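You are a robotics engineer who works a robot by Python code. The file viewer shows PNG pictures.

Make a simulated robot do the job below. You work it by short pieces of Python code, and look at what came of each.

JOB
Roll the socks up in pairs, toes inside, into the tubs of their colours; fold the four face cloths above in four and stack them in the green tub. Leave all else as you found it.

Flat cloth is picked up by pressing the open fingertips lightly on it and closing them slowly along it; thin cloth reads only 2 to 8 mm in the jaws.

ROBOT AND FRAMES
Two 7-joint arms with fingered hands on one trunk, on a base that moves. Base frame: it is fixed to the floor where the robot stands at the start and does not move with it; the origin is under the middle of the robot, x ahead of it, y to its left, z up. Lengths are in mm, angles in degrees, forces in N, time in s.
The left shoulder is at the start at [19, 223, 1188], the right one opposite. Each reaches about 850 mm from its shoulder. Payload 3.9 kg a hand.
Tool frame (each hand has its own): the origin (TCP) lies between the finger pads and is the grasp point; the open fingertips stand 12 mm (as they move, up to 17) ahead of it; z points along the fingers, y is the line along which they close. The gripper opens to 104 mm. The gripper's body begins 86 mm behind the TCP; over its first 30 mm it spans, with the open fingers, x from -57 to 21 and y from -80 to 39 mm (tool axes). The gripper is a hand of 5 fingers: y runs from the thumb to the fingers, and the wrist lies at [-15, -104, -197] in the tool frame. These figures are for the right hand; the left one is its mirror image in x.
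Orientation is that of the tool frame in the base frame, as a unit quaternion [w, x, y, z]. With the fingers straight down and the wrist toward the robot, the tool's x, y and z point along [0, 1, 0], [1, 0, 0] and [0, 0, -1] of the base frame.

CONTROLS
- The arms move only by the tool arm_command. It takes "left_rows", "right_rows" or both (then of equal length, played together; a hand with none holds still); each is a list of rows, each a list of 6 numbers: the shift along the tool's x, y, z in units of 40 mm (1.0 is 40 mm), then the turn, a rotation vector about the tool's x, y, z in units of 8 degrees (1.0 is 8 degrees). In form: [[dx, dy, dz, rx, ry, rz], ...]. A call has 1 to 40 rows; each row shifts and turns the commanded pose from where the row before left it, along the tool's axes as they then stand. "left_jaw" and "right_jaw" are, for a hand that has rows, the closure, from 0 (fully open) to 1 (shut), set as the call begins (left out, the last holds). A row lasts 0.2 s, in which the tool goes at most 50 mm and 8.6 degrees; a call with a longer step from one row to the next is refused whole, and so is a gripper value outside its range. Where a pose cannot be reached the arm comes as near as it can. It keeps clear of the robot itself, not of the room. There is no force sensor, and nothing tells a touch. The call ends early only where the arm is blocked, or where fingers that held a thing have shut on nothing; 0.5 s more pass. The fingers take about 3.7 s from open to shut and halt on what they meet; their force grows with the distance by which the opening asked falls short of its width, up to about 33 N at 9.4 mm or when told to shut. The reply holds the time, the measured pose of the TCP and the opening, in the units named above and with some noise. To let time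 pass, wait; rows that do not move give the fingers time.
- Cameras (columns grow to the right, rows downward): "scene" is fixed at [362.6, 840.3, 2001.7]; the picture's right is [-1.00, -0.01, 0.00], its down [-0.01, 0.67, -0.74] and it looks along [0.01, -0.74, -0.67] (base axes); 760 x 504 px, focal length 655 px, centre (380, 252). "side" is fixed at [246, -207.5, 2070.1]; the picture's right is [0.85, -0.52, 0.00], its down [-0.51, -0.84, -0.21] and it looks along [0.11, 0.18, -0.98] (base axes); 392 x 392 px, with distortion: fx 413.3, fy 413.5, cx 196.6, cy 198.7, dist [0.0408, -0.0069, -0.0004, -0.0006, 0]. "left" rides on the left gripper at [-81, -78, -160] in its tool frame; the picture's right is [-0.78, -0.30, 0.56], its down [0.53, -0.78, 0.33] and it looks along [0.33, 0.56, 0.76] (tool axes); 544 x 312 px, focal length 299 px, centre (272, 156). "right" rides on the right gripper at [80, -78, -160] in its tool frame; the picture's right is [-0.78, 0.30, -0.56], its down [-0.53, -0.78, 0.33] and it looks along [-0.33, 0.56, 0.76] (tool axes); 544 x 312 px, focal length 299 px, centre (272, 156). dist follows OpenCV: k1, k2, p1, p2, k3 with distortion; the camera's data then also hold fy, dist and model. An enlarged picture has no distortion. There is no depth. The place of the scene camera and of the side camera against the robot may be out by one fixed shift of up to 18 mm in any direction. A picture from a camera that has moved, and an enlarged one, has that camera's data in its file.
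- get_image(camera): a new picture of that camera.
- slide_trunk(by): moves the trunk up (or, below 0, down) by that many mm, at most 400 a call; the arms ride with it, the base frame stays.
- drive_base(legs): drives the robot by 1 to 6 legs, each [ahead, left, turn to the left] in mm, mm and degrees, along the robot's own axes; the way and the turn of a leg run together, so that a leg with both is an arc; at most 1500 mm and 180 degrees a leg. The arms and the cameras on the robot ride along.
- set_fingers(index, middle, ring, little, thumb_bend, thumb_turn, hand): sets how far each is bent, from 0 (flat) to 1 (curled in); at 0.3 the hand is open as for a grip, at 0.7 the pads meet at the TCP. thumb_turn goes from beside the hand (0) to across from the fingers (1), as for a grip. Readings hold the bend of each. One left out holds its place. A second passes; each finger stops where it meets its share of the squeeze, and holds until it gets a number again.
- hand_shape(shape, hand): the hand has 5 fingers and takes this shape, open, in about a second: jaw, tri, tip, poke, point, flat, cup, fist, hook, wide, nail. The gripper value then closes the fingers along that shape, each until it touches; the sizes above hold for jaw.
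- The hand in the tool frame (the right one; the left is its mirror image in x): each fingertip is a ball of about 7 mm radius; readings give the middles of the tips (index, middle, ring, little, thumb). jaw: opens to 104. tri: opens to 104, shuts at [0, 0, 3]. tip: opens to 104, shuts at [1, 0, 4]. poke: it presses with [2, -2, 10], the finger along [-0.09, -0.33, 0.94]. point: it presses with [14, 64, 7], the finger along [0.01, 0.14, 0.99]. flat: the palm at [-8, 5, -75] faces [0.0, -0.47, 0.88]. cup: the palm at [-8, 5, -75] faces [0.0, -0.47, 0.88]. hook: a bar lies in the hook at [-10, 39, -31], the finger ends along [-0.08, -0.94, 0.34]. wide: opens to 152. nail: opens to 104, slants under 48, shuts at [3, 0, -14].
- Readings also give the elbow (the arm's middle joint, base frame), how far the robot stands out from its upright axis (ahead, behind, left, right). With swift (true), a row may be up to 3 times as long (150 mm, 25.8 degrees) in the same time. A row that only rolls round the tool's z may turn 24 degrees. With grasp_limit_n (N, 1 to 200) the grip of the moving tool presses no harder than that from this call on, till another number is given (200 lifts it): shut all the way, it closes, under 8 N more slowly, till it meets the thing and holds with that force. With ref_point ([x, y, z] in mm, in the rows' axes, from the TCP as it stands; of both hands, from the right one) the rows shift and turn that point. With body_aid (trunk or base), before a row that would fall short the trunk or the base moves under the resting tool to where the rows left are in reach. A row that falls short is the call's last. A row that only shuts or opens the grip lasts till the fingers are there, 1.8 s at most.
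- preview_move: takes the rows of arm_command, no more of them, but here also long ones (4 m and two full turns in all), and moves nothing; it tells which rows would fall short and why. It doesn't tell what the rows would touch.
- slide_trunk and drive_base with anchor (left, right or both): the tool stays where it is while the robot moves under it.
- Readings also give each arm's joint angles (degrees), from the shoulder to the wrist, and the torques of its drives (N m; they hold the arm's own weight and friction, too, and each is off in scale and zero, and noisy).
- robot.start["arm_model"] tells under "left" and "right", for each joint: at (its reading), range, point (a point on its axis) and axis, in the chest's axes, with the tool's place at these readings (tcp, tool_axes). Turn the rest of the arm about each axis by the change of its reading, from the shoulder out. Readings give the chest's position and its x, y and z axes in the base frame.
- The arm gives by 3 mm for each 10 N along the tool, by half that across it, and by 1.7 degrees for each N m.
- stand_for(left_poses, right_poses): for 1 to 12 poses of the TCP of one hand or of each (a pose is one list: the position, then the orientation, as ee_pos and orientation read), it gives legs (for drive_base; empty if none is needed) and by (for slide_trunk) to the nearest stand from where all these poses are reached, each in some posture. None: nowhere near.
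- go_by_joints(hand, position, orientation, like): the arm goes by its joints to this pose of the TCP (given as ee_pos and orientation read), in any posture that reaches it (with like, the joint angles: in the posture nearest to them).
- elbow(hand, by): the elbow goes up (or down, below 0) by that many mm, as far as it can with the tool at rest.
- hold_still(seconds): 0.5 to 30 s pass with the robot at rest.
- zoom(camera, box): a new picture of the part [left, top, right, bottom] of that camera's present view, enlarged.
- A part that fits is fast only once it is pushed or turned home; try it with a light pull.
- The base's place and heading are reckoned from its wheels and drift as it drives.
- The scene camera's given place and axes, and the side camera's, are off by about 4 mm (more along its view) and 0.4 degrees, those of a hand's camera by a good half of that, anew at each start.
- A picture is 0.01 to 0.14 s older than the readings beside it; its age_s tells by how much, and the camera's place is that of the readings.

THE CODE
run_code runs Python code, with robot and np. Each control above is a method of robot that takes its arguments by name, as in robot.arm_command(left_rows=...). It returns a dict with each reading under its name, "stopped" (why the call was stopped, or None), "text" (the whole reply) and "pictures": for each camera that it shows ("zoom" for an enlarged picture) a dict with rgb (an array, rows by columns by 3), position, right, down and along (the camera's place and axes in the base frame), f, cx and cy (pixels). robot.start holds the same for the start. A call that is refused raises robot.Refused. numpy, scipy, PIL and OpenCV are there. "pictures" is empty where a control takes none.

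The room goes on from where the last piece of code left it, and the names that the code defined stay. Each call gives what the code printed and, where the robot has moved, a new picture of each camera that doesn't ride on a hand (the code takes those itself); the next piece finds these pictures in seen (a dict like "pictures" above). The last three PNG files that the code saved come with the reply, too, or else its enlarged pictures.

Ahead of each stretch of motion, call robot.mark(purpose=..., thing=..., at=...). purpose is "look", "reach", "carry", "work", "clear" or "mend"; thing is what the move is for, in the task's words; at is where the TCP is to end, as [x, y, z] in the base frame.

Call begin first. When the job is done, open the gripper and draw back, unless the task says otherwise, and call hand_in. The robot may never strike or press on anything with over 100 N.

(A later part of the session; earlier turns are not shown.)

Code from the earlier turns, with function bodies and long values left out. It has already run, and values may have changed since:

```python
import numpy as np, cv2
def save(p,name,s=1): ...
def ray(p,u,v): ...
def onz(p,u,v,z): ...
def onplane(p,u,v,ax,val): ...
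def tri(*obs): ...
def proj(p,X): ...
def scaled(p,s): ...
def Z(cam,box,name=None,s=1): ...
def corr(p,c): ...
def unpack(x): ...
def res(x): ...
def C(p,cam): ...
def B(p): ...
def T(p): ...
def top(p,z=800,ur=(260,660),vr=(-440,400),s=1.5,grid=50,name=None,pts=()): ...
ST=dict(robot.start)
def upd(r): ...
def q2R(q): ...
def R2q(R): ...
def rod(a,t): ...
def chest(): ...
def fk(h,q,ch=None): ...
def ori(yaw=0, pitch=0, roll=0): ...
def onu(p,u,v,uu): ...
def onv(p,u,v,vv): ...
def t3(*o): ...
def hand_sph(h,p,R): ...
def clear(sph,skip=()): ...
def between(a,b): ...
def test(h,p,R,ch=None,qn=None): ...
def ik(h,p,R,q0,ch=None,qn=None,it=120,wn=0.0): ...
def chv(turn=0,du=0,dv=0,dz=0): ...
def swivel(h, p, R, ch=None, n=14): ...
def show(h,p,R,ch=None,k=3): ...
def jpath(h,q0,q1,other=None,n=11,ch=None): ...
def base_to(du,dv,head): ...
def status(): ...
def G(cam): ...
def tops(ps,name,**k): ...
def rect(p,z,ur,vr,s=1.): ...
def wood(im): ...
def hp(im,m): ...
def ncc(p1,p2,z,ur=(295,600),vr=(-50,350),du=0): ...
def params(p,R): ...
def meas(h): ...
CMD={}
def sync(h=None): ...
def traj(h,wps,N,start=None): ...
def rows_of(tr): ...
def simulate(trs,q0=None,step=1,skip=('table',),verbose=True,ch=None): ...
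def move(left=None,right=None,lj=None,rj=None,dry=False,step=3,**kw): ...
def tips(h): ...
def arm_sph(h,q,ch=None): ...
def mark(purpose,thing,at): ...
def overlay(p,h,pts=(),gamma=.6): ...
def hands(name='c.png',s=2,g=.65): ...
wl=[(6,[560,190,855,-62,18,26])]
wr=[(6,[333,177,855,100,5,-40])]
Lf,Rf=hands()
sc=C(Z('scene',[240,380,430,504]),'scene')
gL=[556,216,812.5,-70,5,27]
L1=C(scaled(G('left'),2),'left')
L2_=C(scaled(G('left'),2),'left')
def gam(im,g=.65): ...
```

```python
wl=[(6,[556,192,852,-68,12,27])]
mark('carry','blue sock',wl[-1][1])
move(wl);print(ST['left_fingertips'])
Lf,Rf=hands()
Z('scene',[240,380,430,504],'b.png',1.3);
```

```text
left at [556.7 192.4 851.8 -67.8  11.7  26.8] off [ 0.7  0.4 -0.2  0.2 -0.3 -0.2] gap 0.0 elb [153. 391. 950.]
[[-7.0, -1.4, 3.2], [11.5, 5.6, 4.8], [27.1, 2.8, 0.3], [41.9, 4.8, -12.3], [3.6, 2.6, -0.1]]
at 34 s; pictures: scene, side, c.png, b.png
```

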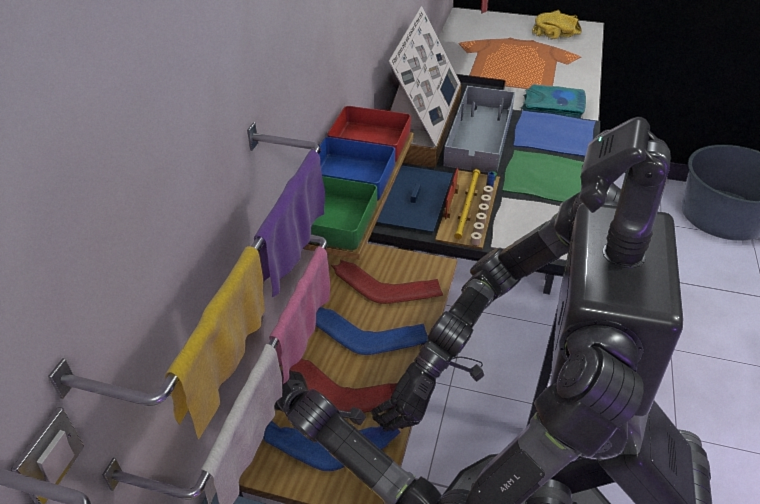

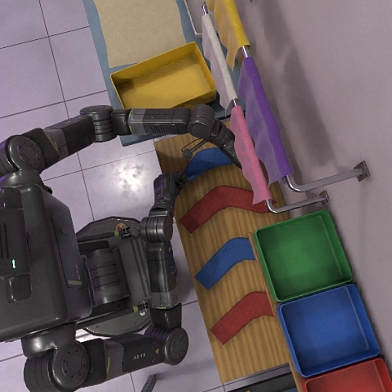

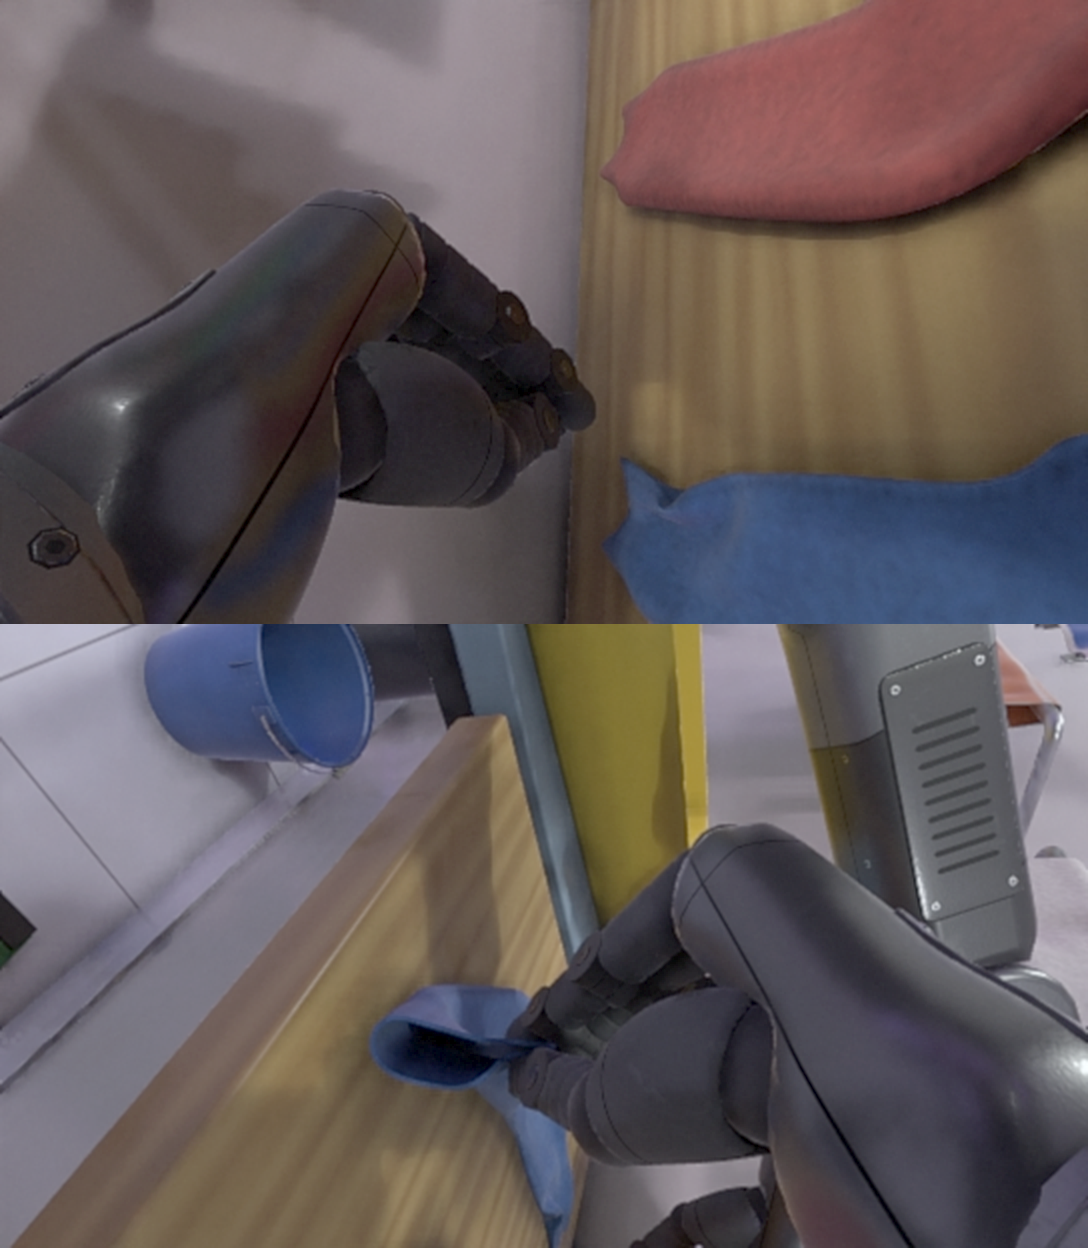

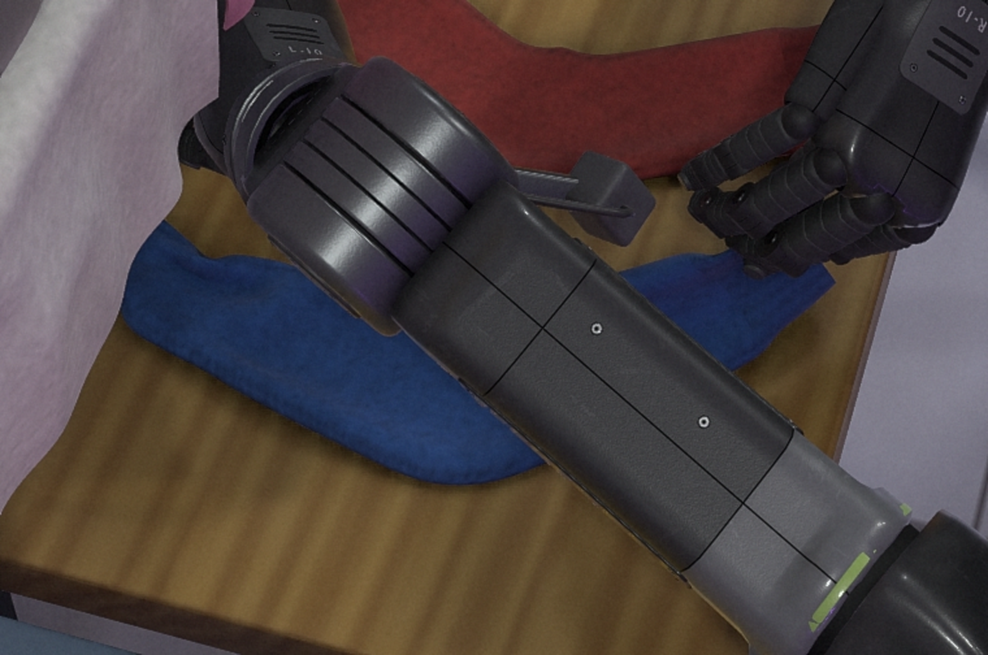

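```python
mark('mend','blue sock',CMD['left'])
upd(robot.hand_shape(shape='tip',hand='left'));print(ST['left_fingertips'],ST['left_bend'],ST['left_finger_gap']);print(tips('left'))
sc=C(Z('scene',[240,380,430,504]),'scene')
tops([Lf,sc],'a.png',z=805,vr=(50,350),ur=(290,650),s=2.2)
save(gam(scaled(G('left'),2)['rgb']),'c.png')
```

```text
[[-4.1, 55.9, 3.9], [9.6, -2.0, -45.0], [23.4, -8.6, -52.1], [34.9, -9.0, -58.5], [2.0, -55.5, 2.0]] [0.32, 0.91, 0.93, 0.94, 0.36, 0.97] 93.8
[[576.  140.2 857.9]
 [541.6 198.3 895. ]
 [546.7 210.1 905.9]
 [552.5 215.3 916.5]
 [538.6 243.8 839.7]]
at 36 s; pictures: scene, side, a.png, c.png
```

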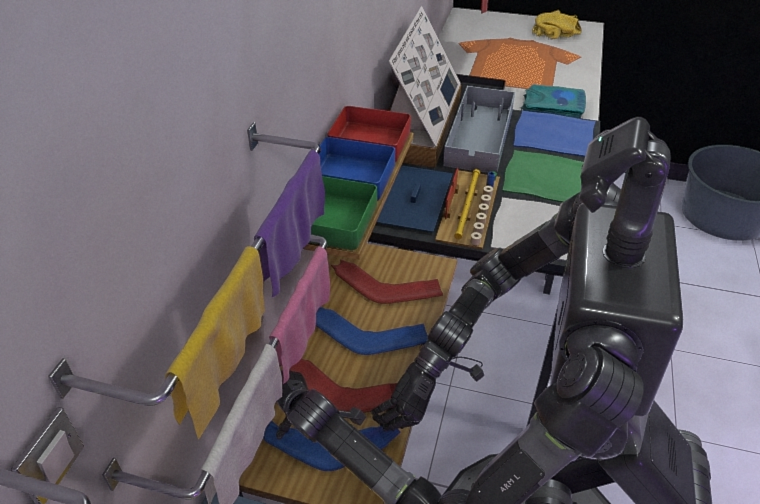

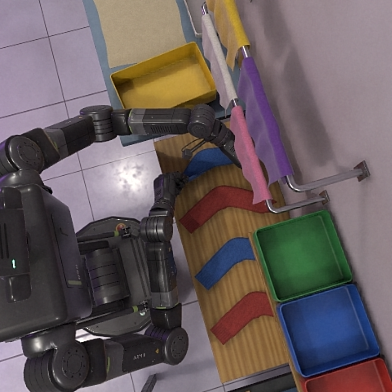

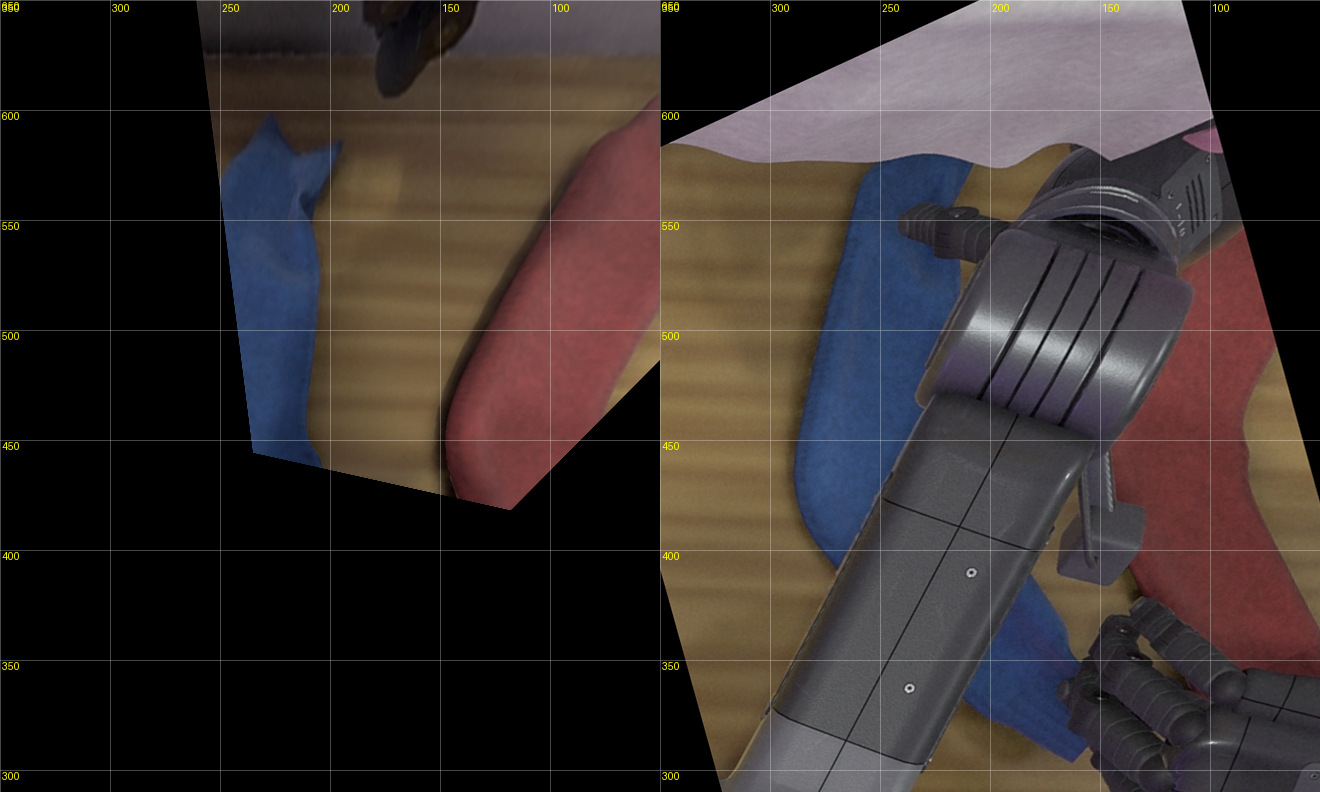

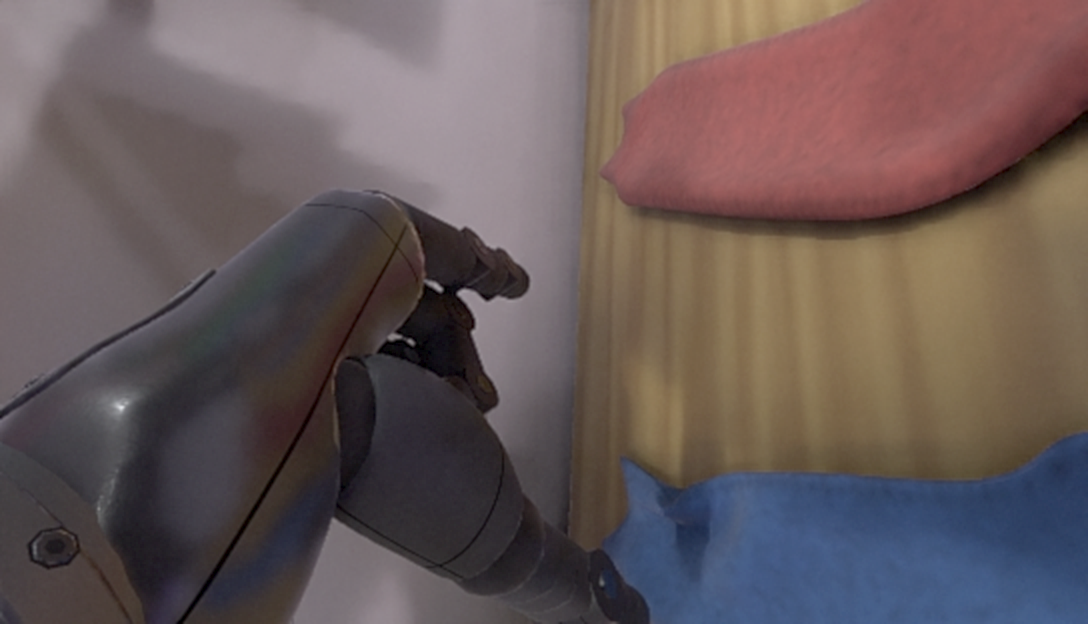

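```python
gL=[546,232,826,-52,3,20]
mark('mend','blue sock',gL)
move([(6,gL),(9,gL)],lj=0.62);print(tips('left'),ST['left_fingertips']);status()
L1=C(scaled(G('left'),2),'left');save(gam(L1['rgb']),'c.png')
```

```text
left at [545.9 232.5 825.7 -51.9   3.1  20. ] off [-0.1  0.5 -0.3  0.1  0.1 -0. ] gap 40.3 elb [154. 389. 949.]
[[563.3 212.2 823.5]
 [536.4 232.8 872.5]
 [542.9 243.2 884.7]
 [548.9 249.5 895. ]
 [529.8 253.9 821.9]] [[-0.1, 26.5, 3.8], [9.2, -3.6, -46.7], [24.3, -7.1, -54.5], [35.9, -7.8, -61.3], [-0.3, -26.9, 2.4]]
left tcp [545.9 232.5 825.7] gap 40.3 q [ 34  28 -26  87  43 -61 -37] elb [154. 389. 949.] [(14, 'lowcloth', 'flange'), (15, 'tray', 'fore'), (31, 'wall', 'lit')]
right tcp [332.1 176.1 855.1] gap 0.0 q [ 36  11 -71 110  19 -56 -28] elb [ 178. -247.  925.] [(67, 'table', 'thm'), (154, 'ltable', 'fm'), (161, 'tray', 'fm')]
t 37.9 base [-34.6  18.2] -14.9 chest z 1189.2 stopped None
at 38 s; pictures: scene, side, c.png
```

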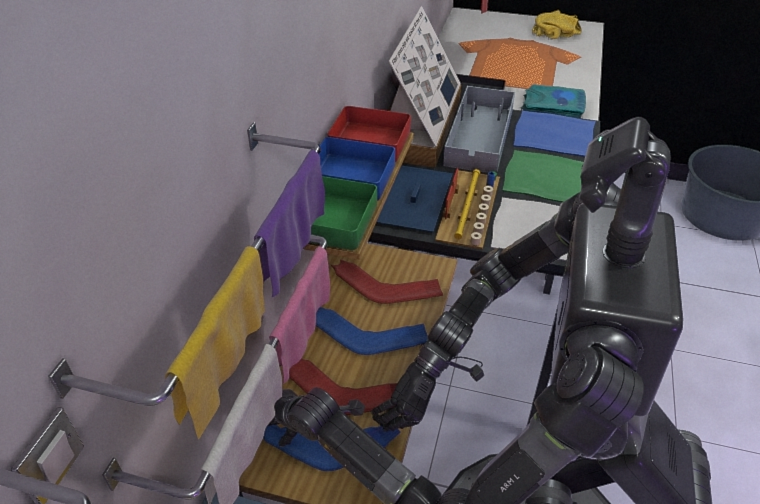

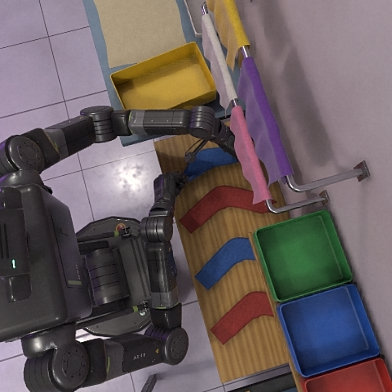

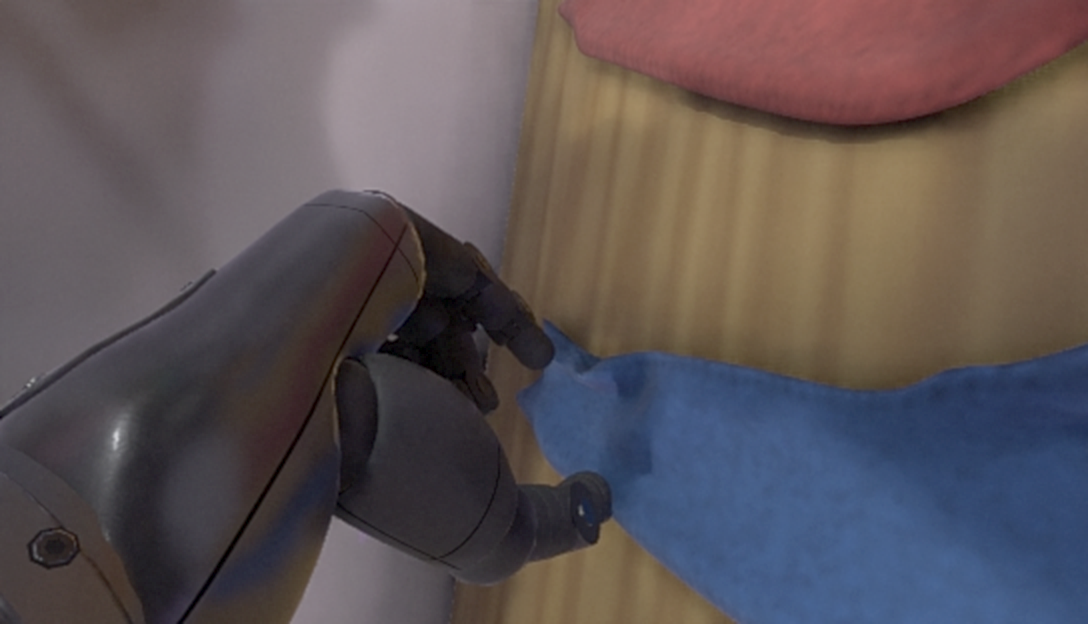

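```python
gL=[546,233,810,-52,1.5,20]
mark('mend','blue sock',gL)
move([(4,gL)]);print(tips('left'),ST['left_fingertips'])
move([(10,gL)],lj=1,grasp_limit_n=7);print(tips('left'),ST['left_fingertips'])
L1=C(scaled(G('left'),2),'left');save(gam(L1['rgb']),'c.png')
```

```text
left at [545.7 232.8 812.8 -51.9   1.6  20.1] off [-0.3 -0.2  2.8  0.1  0.1  0.1] gap 40.3 elb [154. 386. 948.]
[[563.1 212.7 809.9]
 [536.8 232.1 859.7]
 [542.7 241.9 872.6]
 [549.6 248.3 882.5]
 [530.2 254.8 809.1]] [[-0.1, 26.5, 3.8], [9.2, -3.6, -46.7], [23.7, -7.3, -55.3], [35.9, -7.8, -61.3], [0.3, -26.9, 3.2]]
left at [546.4 232.8 813.2 -51.9   1.7  20.1] off [ 0.4 -0.2  3.2  0.1  0.2  0.1] gap 0.0 elb [155. 387. 948.]
[[548.4 229.1 808.3]
 [534.4 229.1 871.6]
 [544.1 238.2 882.2]
 [549.3 247.1 892.3]
 [541.4 243.  809.3]] [[-2.4, 4.0, 4.5], [9.0, -2.7, -59.0], [25.2, -3.6, -64.4], [37.6, -7.1, -70.7], [0.9, -11.2, 4.1]]
at 43 s; pictures: scene, side, c.png
```

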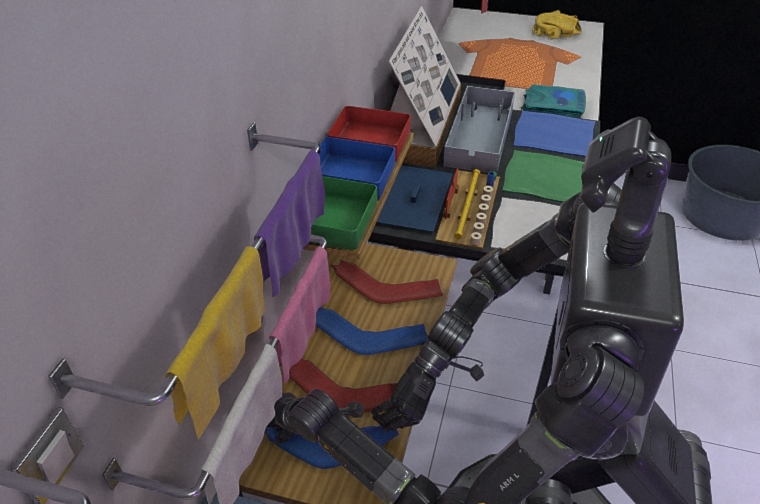

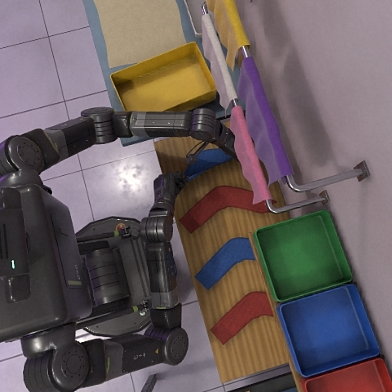

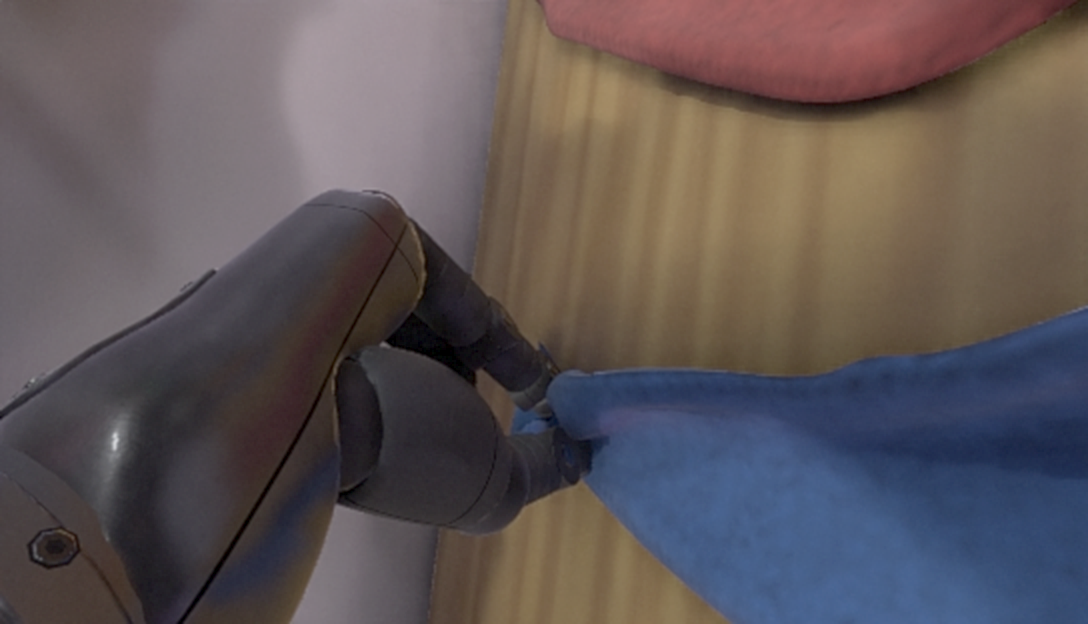

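```python
wl=[(8,[545,190,875,-62,25,22])];wr=[(8,[328,160,880,98,5,-40])]
mark('carry','blue sock',wl[-1][1])
move(wl,wr);print(ST['left_fingertips']);status()
Lf,Rf=hands()
Z('scene',[240,340,430,504],'b.png',1.3);
```

```text
left at [545.2 190.5 875.3 -61.9  25.   21.7] off [ 0.2  0.5  0.3  0.1  0.  -0.3] gap 0.0 elb [126. 399. 938.]
right at [327.2 158.9 880.1  97.9   4.9 -39.7] off [-0.8 -1.1  0.1 -0.1 -0.1  0.3] gap 0.0 elb [ 181. -254.  928.]
[[-0.4, 5.7, 4.9], [9.6, -2.9, -54.3], [24.8, -4.8, -62.2], [37.6, -7.0, -67.3], [1.5, -11.0, 4.2]]
left tcp [545.2 190.5 875.3] gap 0.0 q [ 28  30 -20  91  67 -47 -55] elb [126. 399. 938.] [(15, 'lowcloth', 'heel'), (15, 'tray', 'fore'), (49, 'wall', 'lit')]
right tcp [327.2 158.9 880.1] gap 0.0 q [ 37  12 -69 116  19 -61 -26] elb [ 181. -254.  928.] [(93, 'table', 'thm'), (159, 'rtable', 'elb'), (170, 'lowcloth', 'kn')]
t 45.4 base [-34.6  18.2] -14.9 chest z 1189.2 stopped None
at 46 s; pictures: scene, side, c.png, b.png
```

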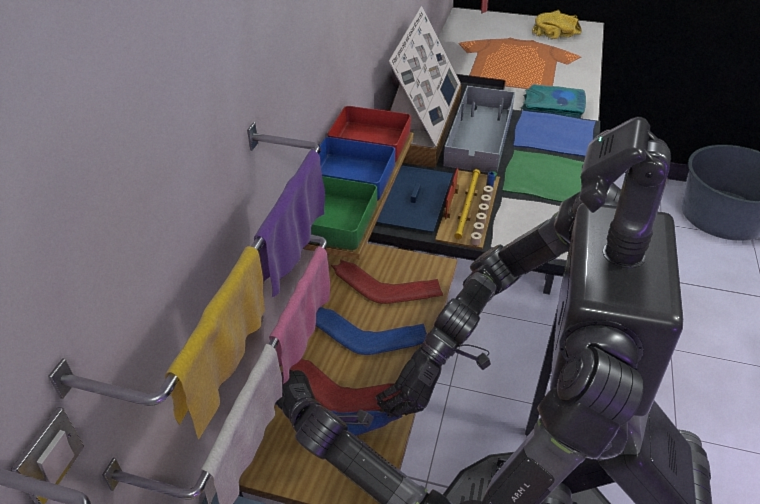

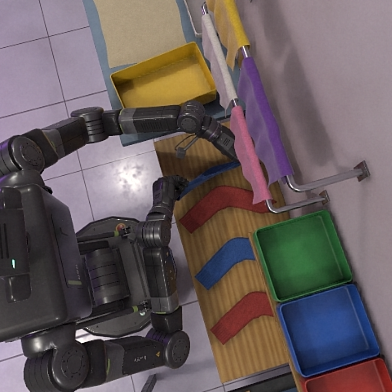

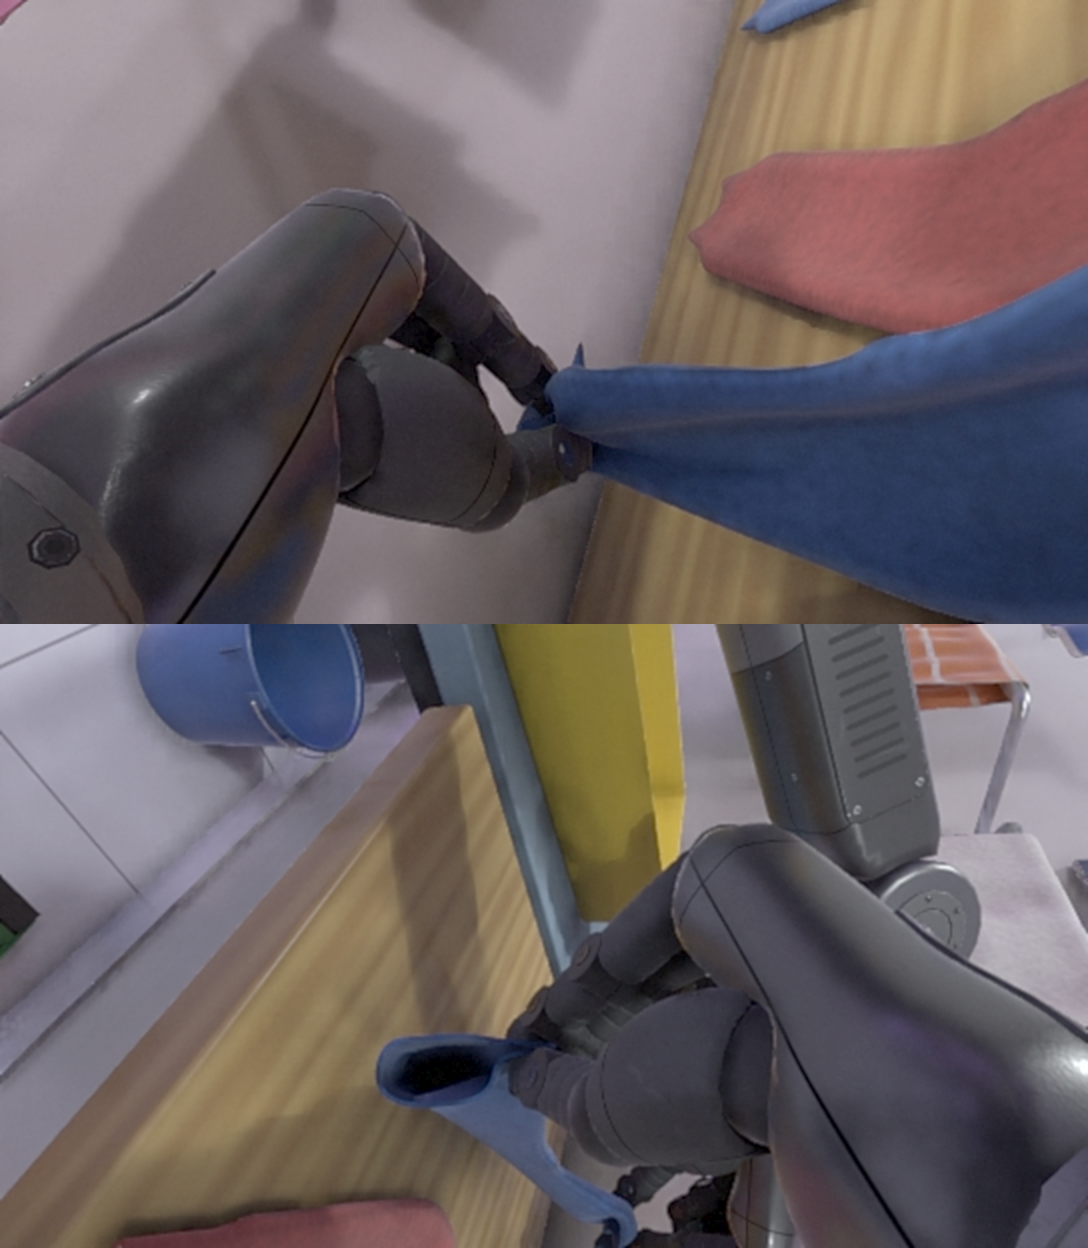

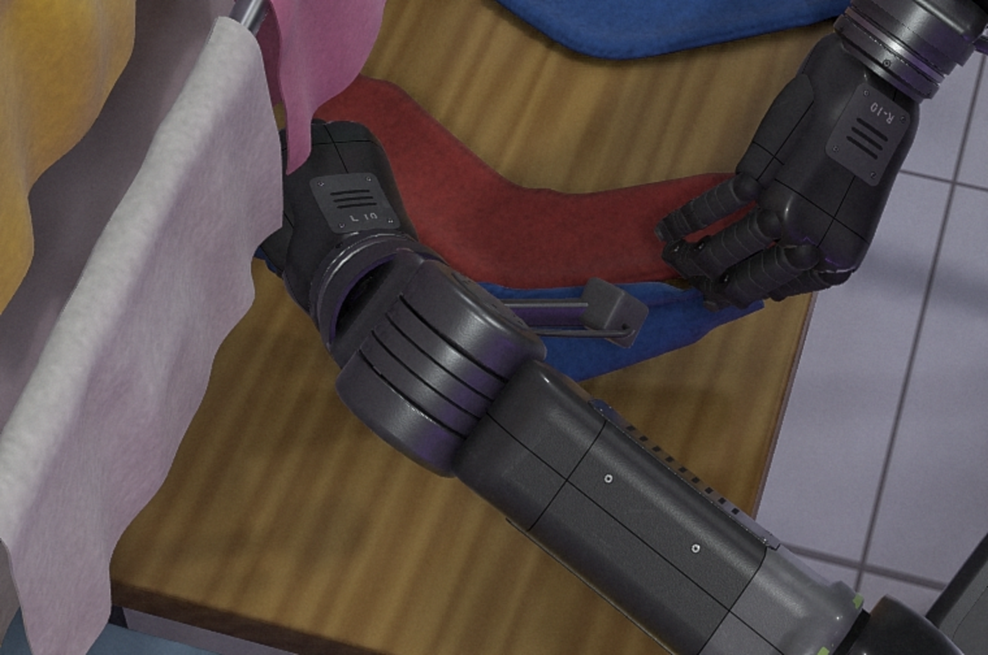

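```python
wl=[(4,[540,140,893,-62,38,20]),(12,[542,-20,890,-62,36,20]),(18,[550,-78,845,-60,20,22])]
wr=[(4,[324,110,897,95,5,-40]),(12,[326,-48,895,90,5,-38]),(18,[334,-106,847,88,5,-38])]
move(wl,wr,dry=True,step=2);
```

```text
max step 23.0 4.5
 0 l [ 27  30 -21  91  67 -47 -54] e0 [(15, 'tray', 'fore'), (16, 'lowcloth', 'heel')] | r [ 37  13 -69 116  19 -60 -26] e0 [(158, 'rtable', 'elb'), (170, 'lowcloth', 'kn')] | (15, 'cam', 'lit')
 2 l [ 25  28 -19  92  72 -43 -58] e0 [(13, 'tray', 'fore'), (21, 'lowcloth', 'heel')] | r [ 37  15 -68 119  19 -62 -25] e0 [(147, 'rtable', 'elb'), (169, 'lowcloth', 'lit')] | (21, 'cam', 'lit')
 4 l [ 24  24 -18  92  75 -39 -61] e0 [(18, 'tray', 'fore'), (26, 'lowcloth', 'heel')] | r [ 36  20 -66 125  20 -64 -24] e0 [(126, 'rtable', 'elb'), (166, 'lowcloth', 'lit')] | (28, 'cam', 'fm')
 6 l [ 24  21 -21  93  68 -38 -56] e0 [(25, 'lowcloth', 'heel'), (34, 'tray', 'fore')] | r [ 34  26 -64 129  22 -63 -24] e0 [(103, 'rtable', 'elb'), (165, 'lowcloth', 'lit')] | (26, 'cam', 'fm')
 8 l [ 26  15 -24  92  59 -37 -50] e0 [(25, 'lowcloth', 'heel'), (47, 'ltable', 'elb')] | r [ 33  34 -61 133  25 -59 -24] e0 [(87, 'rtable', 'elb'), (157, 'shelf', 'palm')] | (25, 'cam', 'fm')
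10 l [ 27  10 -26  91  50 -37 -46] e0 [(24, 'lowcloth', 'heel'), (59, 'wall', 'lit')] | r [ 31  43 -58 136  30 -55 -25] e0 [(93, 'rtable', 'elb'), (150, 'shelf', 'kn')] | (23, 'cam', 'fm')
12 l [ 28   5 -27  89  44 -38 -43] e0 [(23, 'lowcloth', 'heel'), (57, 'wall', 'lit')] | r [ 30  50 -56 137  33 -50 -25] e0 [(112, 'rtable', 'elb'), (145, 'shelf', 'kn')] | (22, 'cam', 'fm')
14 l [ 29   0 -28  85  34 -41 -40] e0 [(25, 'lowcloth', 'heel'), (53, 'wall', 'lit')] | r [ 27  56 -55 136  34 -44 -27] e0 [(129, 'rtable', 'elb'), (151, 'shelf', 'kn')] | (15, 'cam', 'lit')
16 l [ 31  -6 -30  80  23 -45 -36] e0 [(30, 'lowcloth', 'flange'), (45, 'wall', 'lit')] | r [ 24  59 -55 133  34 -37 -28] e0 [(139, 'rtable', 'elb'), (164, 'shelf', 'kn')] | (5, 'cam', 'lit')
18 l [ 32  -8 -30  76  18 -46 -34] e0 [(32, 'lowcloth', 'flange'), (41, 'wall', 'lit')] | r [ 23  61 -56 131  34 -34 -29] e0 [(142, 'rtable', 'elb'), (171, 'shelf', 'palm')] | (5, 'cam', 'lit')
every row is in reach
left fingertips at the last pose, as now bent (base frame): [[513.0, -226.0, 842.0], [493.0, -203.0, 894.0], [503.0, -193.0, 906.0], [511.0, -186.0, 914.0], [510.0, -211.0, 838.0]]
right fingertips at the last pose, as now bent (base frame): [[295.0, -186.0, 841.0], [301.0, -198.0, 851.0], [314.0, -200.0, 863.0], [318.0, -200.0, 883.0], [295.0, -197.0, 845.0]]
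at 46 s; pictures: scene, side
```

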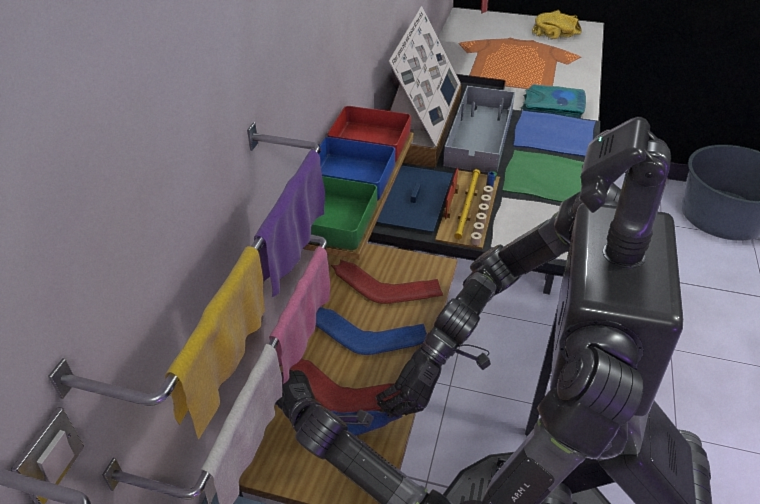

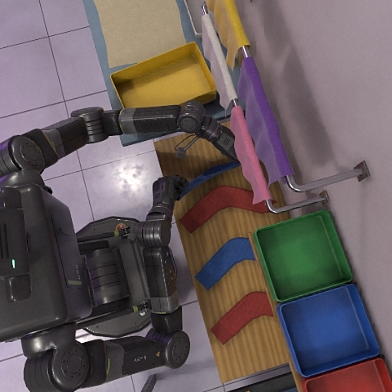

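```python
wl=[(4,[540,140,893,-62,38,20]),(12,[542,-20,890,-65,38,18]),(18,[550,-78,845,-70,26,15])]
wr=[(4,[324,110,897,95,5,-40]),(12,[326,-48,895,90,5,-40]),(18,[333,-106,847,88,5,-41])]
simulate({'left':traj('left',wl,18),'right':traj('right',wr,18)},step=6)
mark('carry','blue sock',wl[-1][1])
move(wl,wr);status()
Lf,Rf=hands()
Z('scene',[270,270,460,400],'b.png',1.3);Z('side',[170,200,300,330],'a.png',2);
```

```text
0 l [ 27  30 -21  91  67 -47 -54] e0 [(15, 'tray', 'fore'), (16, 'lowcloth', 'heel')] | r [ 37  13 -69 116  19 -60 -26] e0 [(158, 'rtable', 'elb'), (170, 'lowcloth', 'kn')] | (15, 'cam', 'lit')
 6 l [ 25  21 -21  92  70 -38 -57] e0 [(25, 'lowcloth', 'heel'), (33, 'tray', 'fore')] | r [ 34  26 -64 129  21 -62 -24] e0 [(102, 'rtable', 'elb'), (165, 'lowcloth', 'lit')] | (29, 'cam', 'fm')
12 l [ 30   8 -29  86  56 -37 -50] e0 [(23, 'lowcloth', 'heel'), (56, 'wall', 'lit')] | r [ 29  51 -56 137  30 -49 -25] e0 [(110, 'rtable', 'elb'), (148, 'shelf', 'kn')] | (40, 'cam', 'fm')
18 l [ 39   0 -35  69  54 -43 -51] e0 [(14, 'lowcloth', 'wrist'), (39, 'wall', 'lit')] | r [ 21  61 -55 132  27 -32 -27] e0 [(139, 'rtable', 'elb'), (175, 'shelf', 'kn')] | (57, 'cam', 'lit')
left at [550.5 -77.2 845.  -70.2  26.   15.2] off [ 0.5  0.8  0.  -0.2  0.   0.2] gap 0.0 elb [211. 260. 952.]
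right at [ 333.2 -107.1  847.4   88.2    5.   -40.7] off [ 0.2 -1.1  0.4  0.2  0.   0.3] gap 0.0 elb [  59. -480. 1026.]
left tcp [550.5 -77.2 845. ] gap 0.0 q [ 43   5 -45  70  59 -37 -46] elb [211. 260. 952.] [(14, 'lowcloth', 'wrist'), (40, 'wall', 'lit'), (41, 'table', 'thm')]
right tcp [ 333.2 -107.1  847.4] gap 0.0 q [ 21  60 -56 132  28 -33 -27] elb [  59. -480. 1026.] [(60, 'table', 'thm'), (138, 'rtable', 'elb'), (174, 'shelf', 'kn')]
t 50.1 base [-34.6  18.2] -14.9 chest z 1189.3 stopped None
at 50 s; pictures: scene, side, c.png, b.png, a.png
```

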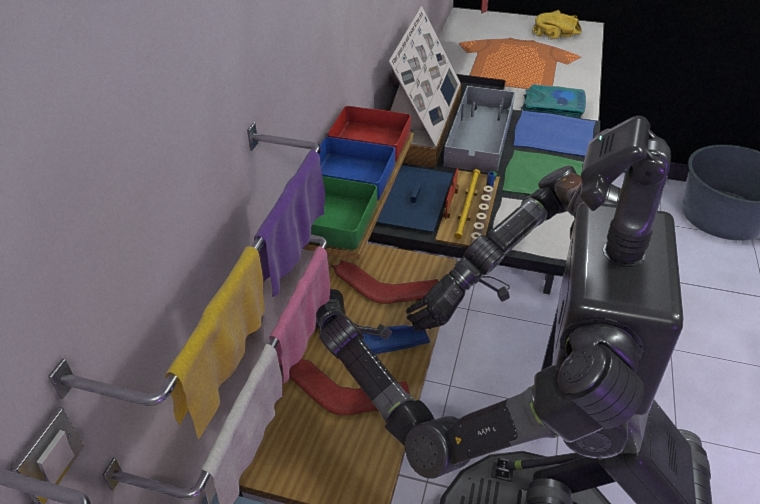

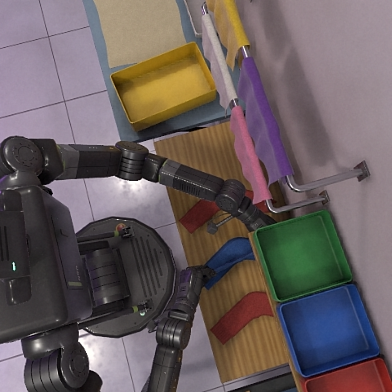

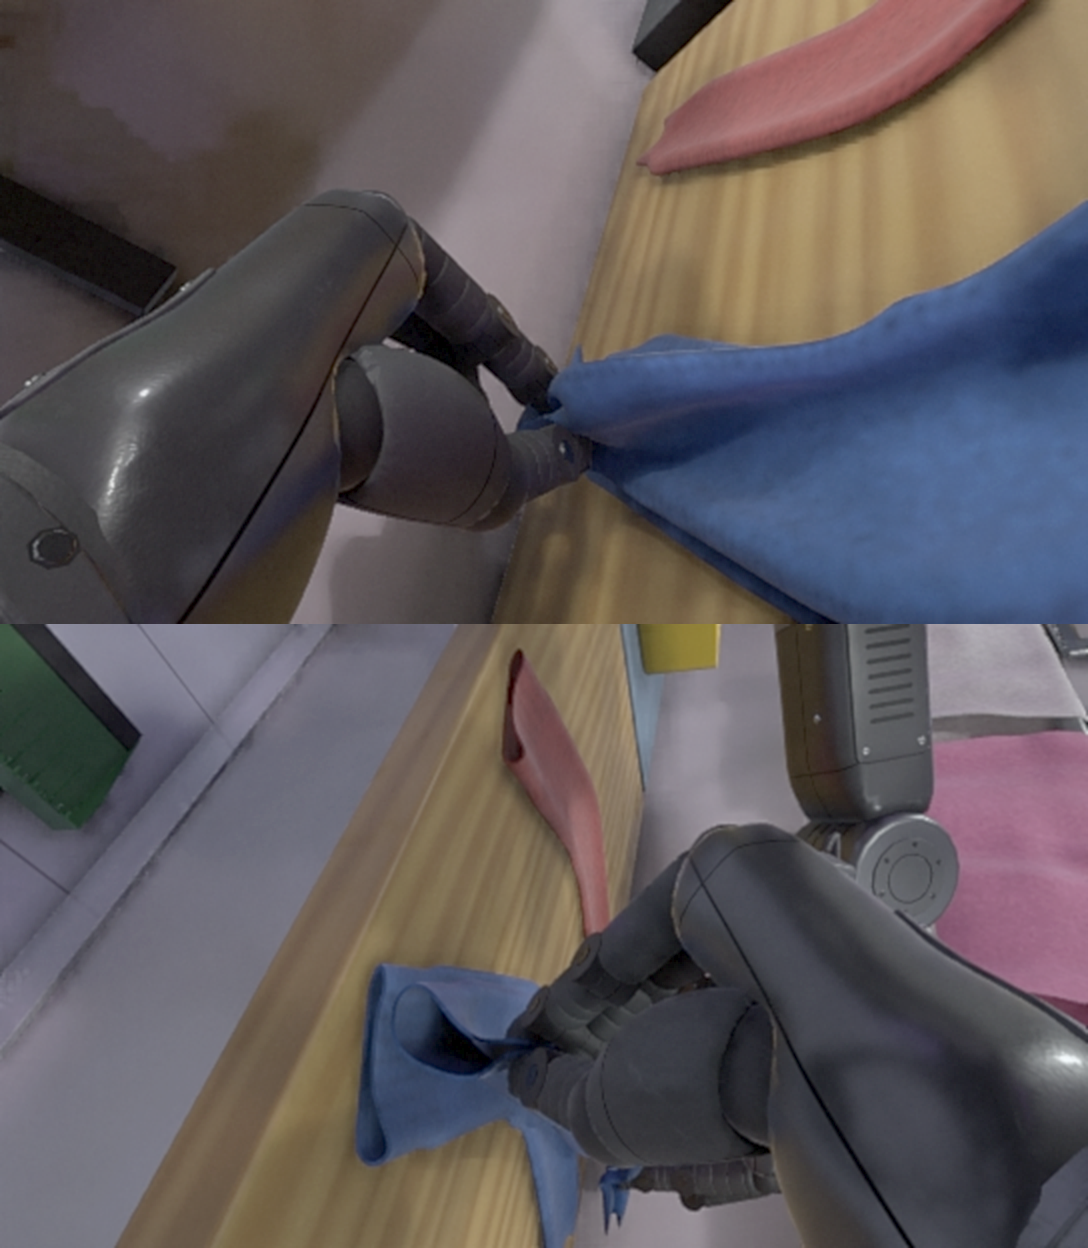

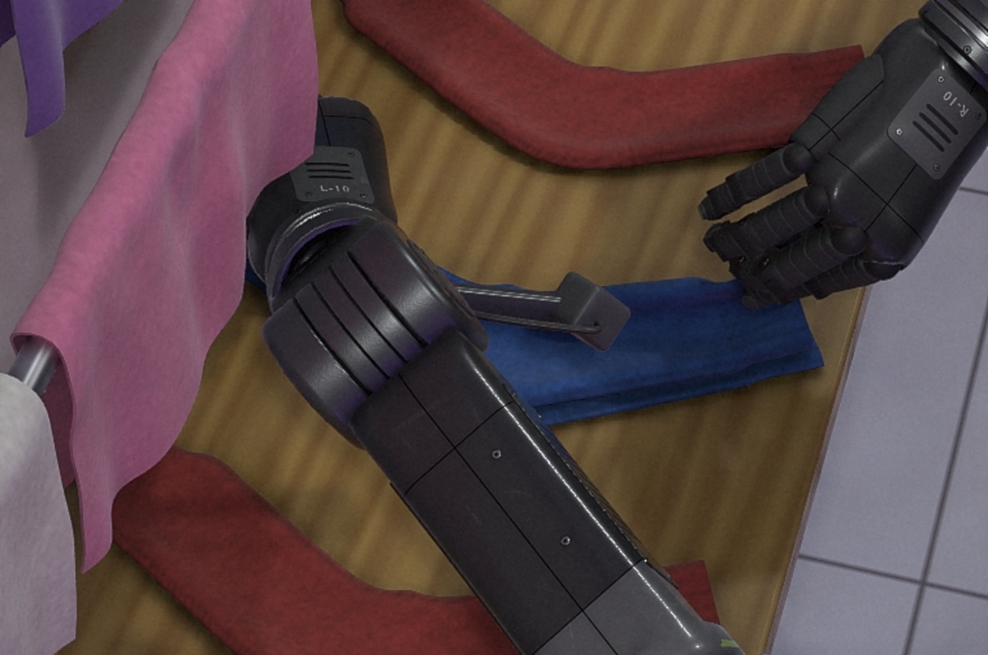

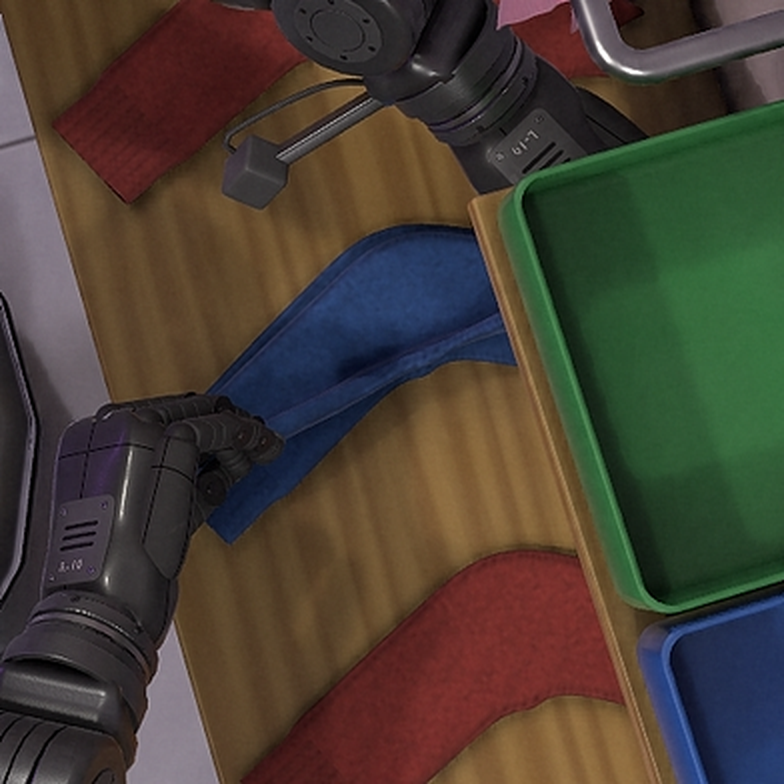

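```python
zr=C(Z('right',[250,230,400,312],'a.png',2),'right');save(gam(zr['rgb']),'a.png')
print(tips('left'))
print(t3((Rf,612,1226-624),(Lf,580,345)))
```

```text
[[553.8 -83.7 843.2]
 [536.7 -53.8 893.1]
 [546.2 -43.1 902.7]
 [554.7 -34.1 909.2]
 [550.1 -68.5 836.9]]
(array([ 557., -115.,  840.]), [1.5, 1.5])
at 50 s; pictures: a.png
```

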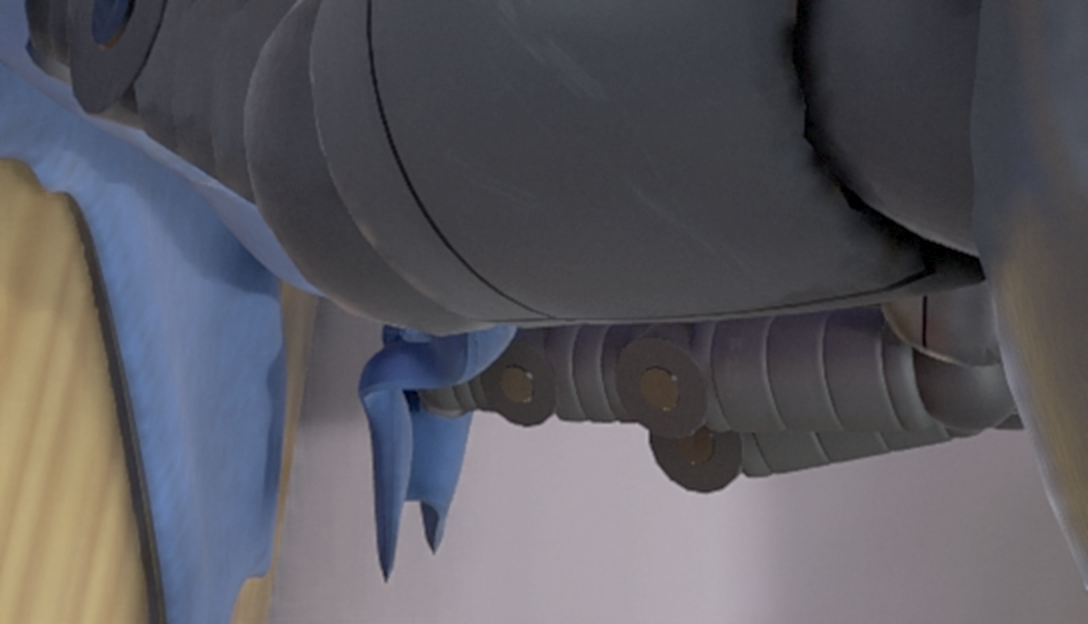

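```python
wl=[(6,[558,-99,821,-54,10,17])];wr=[(6,[341,-133,822,95,5,-40])]
simulate({'left':traj('left',wl,6),'right':traj('right',wr,6)},step=6)
mark('carry','blue sock',wl[-1][1])
move(wl,wr)
wl=[(4,[558,-99,822,-54,10,17]),(9,[545,-85,862,-56,22,17])];wr=[(4,[341,-133,823,95,5,-40]),(9,[335,-140,866,92,5,-38])]
mark('clear','blue sock',wl[-1][1])
move(wl,wr,lj=.55,rj=.6)
Lf,Rf=hands()
sc=C(Z('scene',[270,270,460,400],'b.png',1.3),'scene');sd=C(Z('side',[170,200,300,330],'a.png',2),'side');
```

```text
0 l [ 43   5 -45  69  59 -37 -46] e0 [(14, 'lowcloth', 'wrist'), (39, 'wall', 'lit')] | r [ 21  60 -55 132  27 -33 -27] e0 [(137, 'rtable', 'elb'), (175, 'shelf', 'kn')] | (57, 'cam', 'lit')
 6 l [ 45  -7 -45  63  18 -50 -13] e0 [(16, 'lowcloth', 'wrist'), (21, 'wall', 'lit')] | r [ 33  67 -69 123  49 -18 -46] e0 [(160, 'rtable', 'fore'), (184, 'shelf', 'palm')] | (38, 'cam', 'lit')
left at [558.1 -98.1 821.1 -53.9  10.   17.2] off [0.1 0.9 0.1 0.1 0.  0.2] gap 0.0 elb [233. 207. 977.]
right at [ 341.  -133.1  821.9   94.7    5.2  -39.8] off [ 0.  -0.1 -0.1 -0.3  0.2  0.2] gap 0.0 elb [  70. -496. 1065.]
left at [544.9 -84.  862.5 -56.1  22.1  16.9] off [-0.1  1.   0.5 -0.1  0.1 -0.1] gap 45.4 elb [227. 269. 968.]
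right at [ 334.7 -140.6  866.3   92.2    5.   -38.3] off [-0.3 -0.6  0.3  0.2  0.  -0.3] gap 42.0 elb [  63. -507. 1087.]
at 55 s; pictures: scene, side, c.png, b.png, a.png
```

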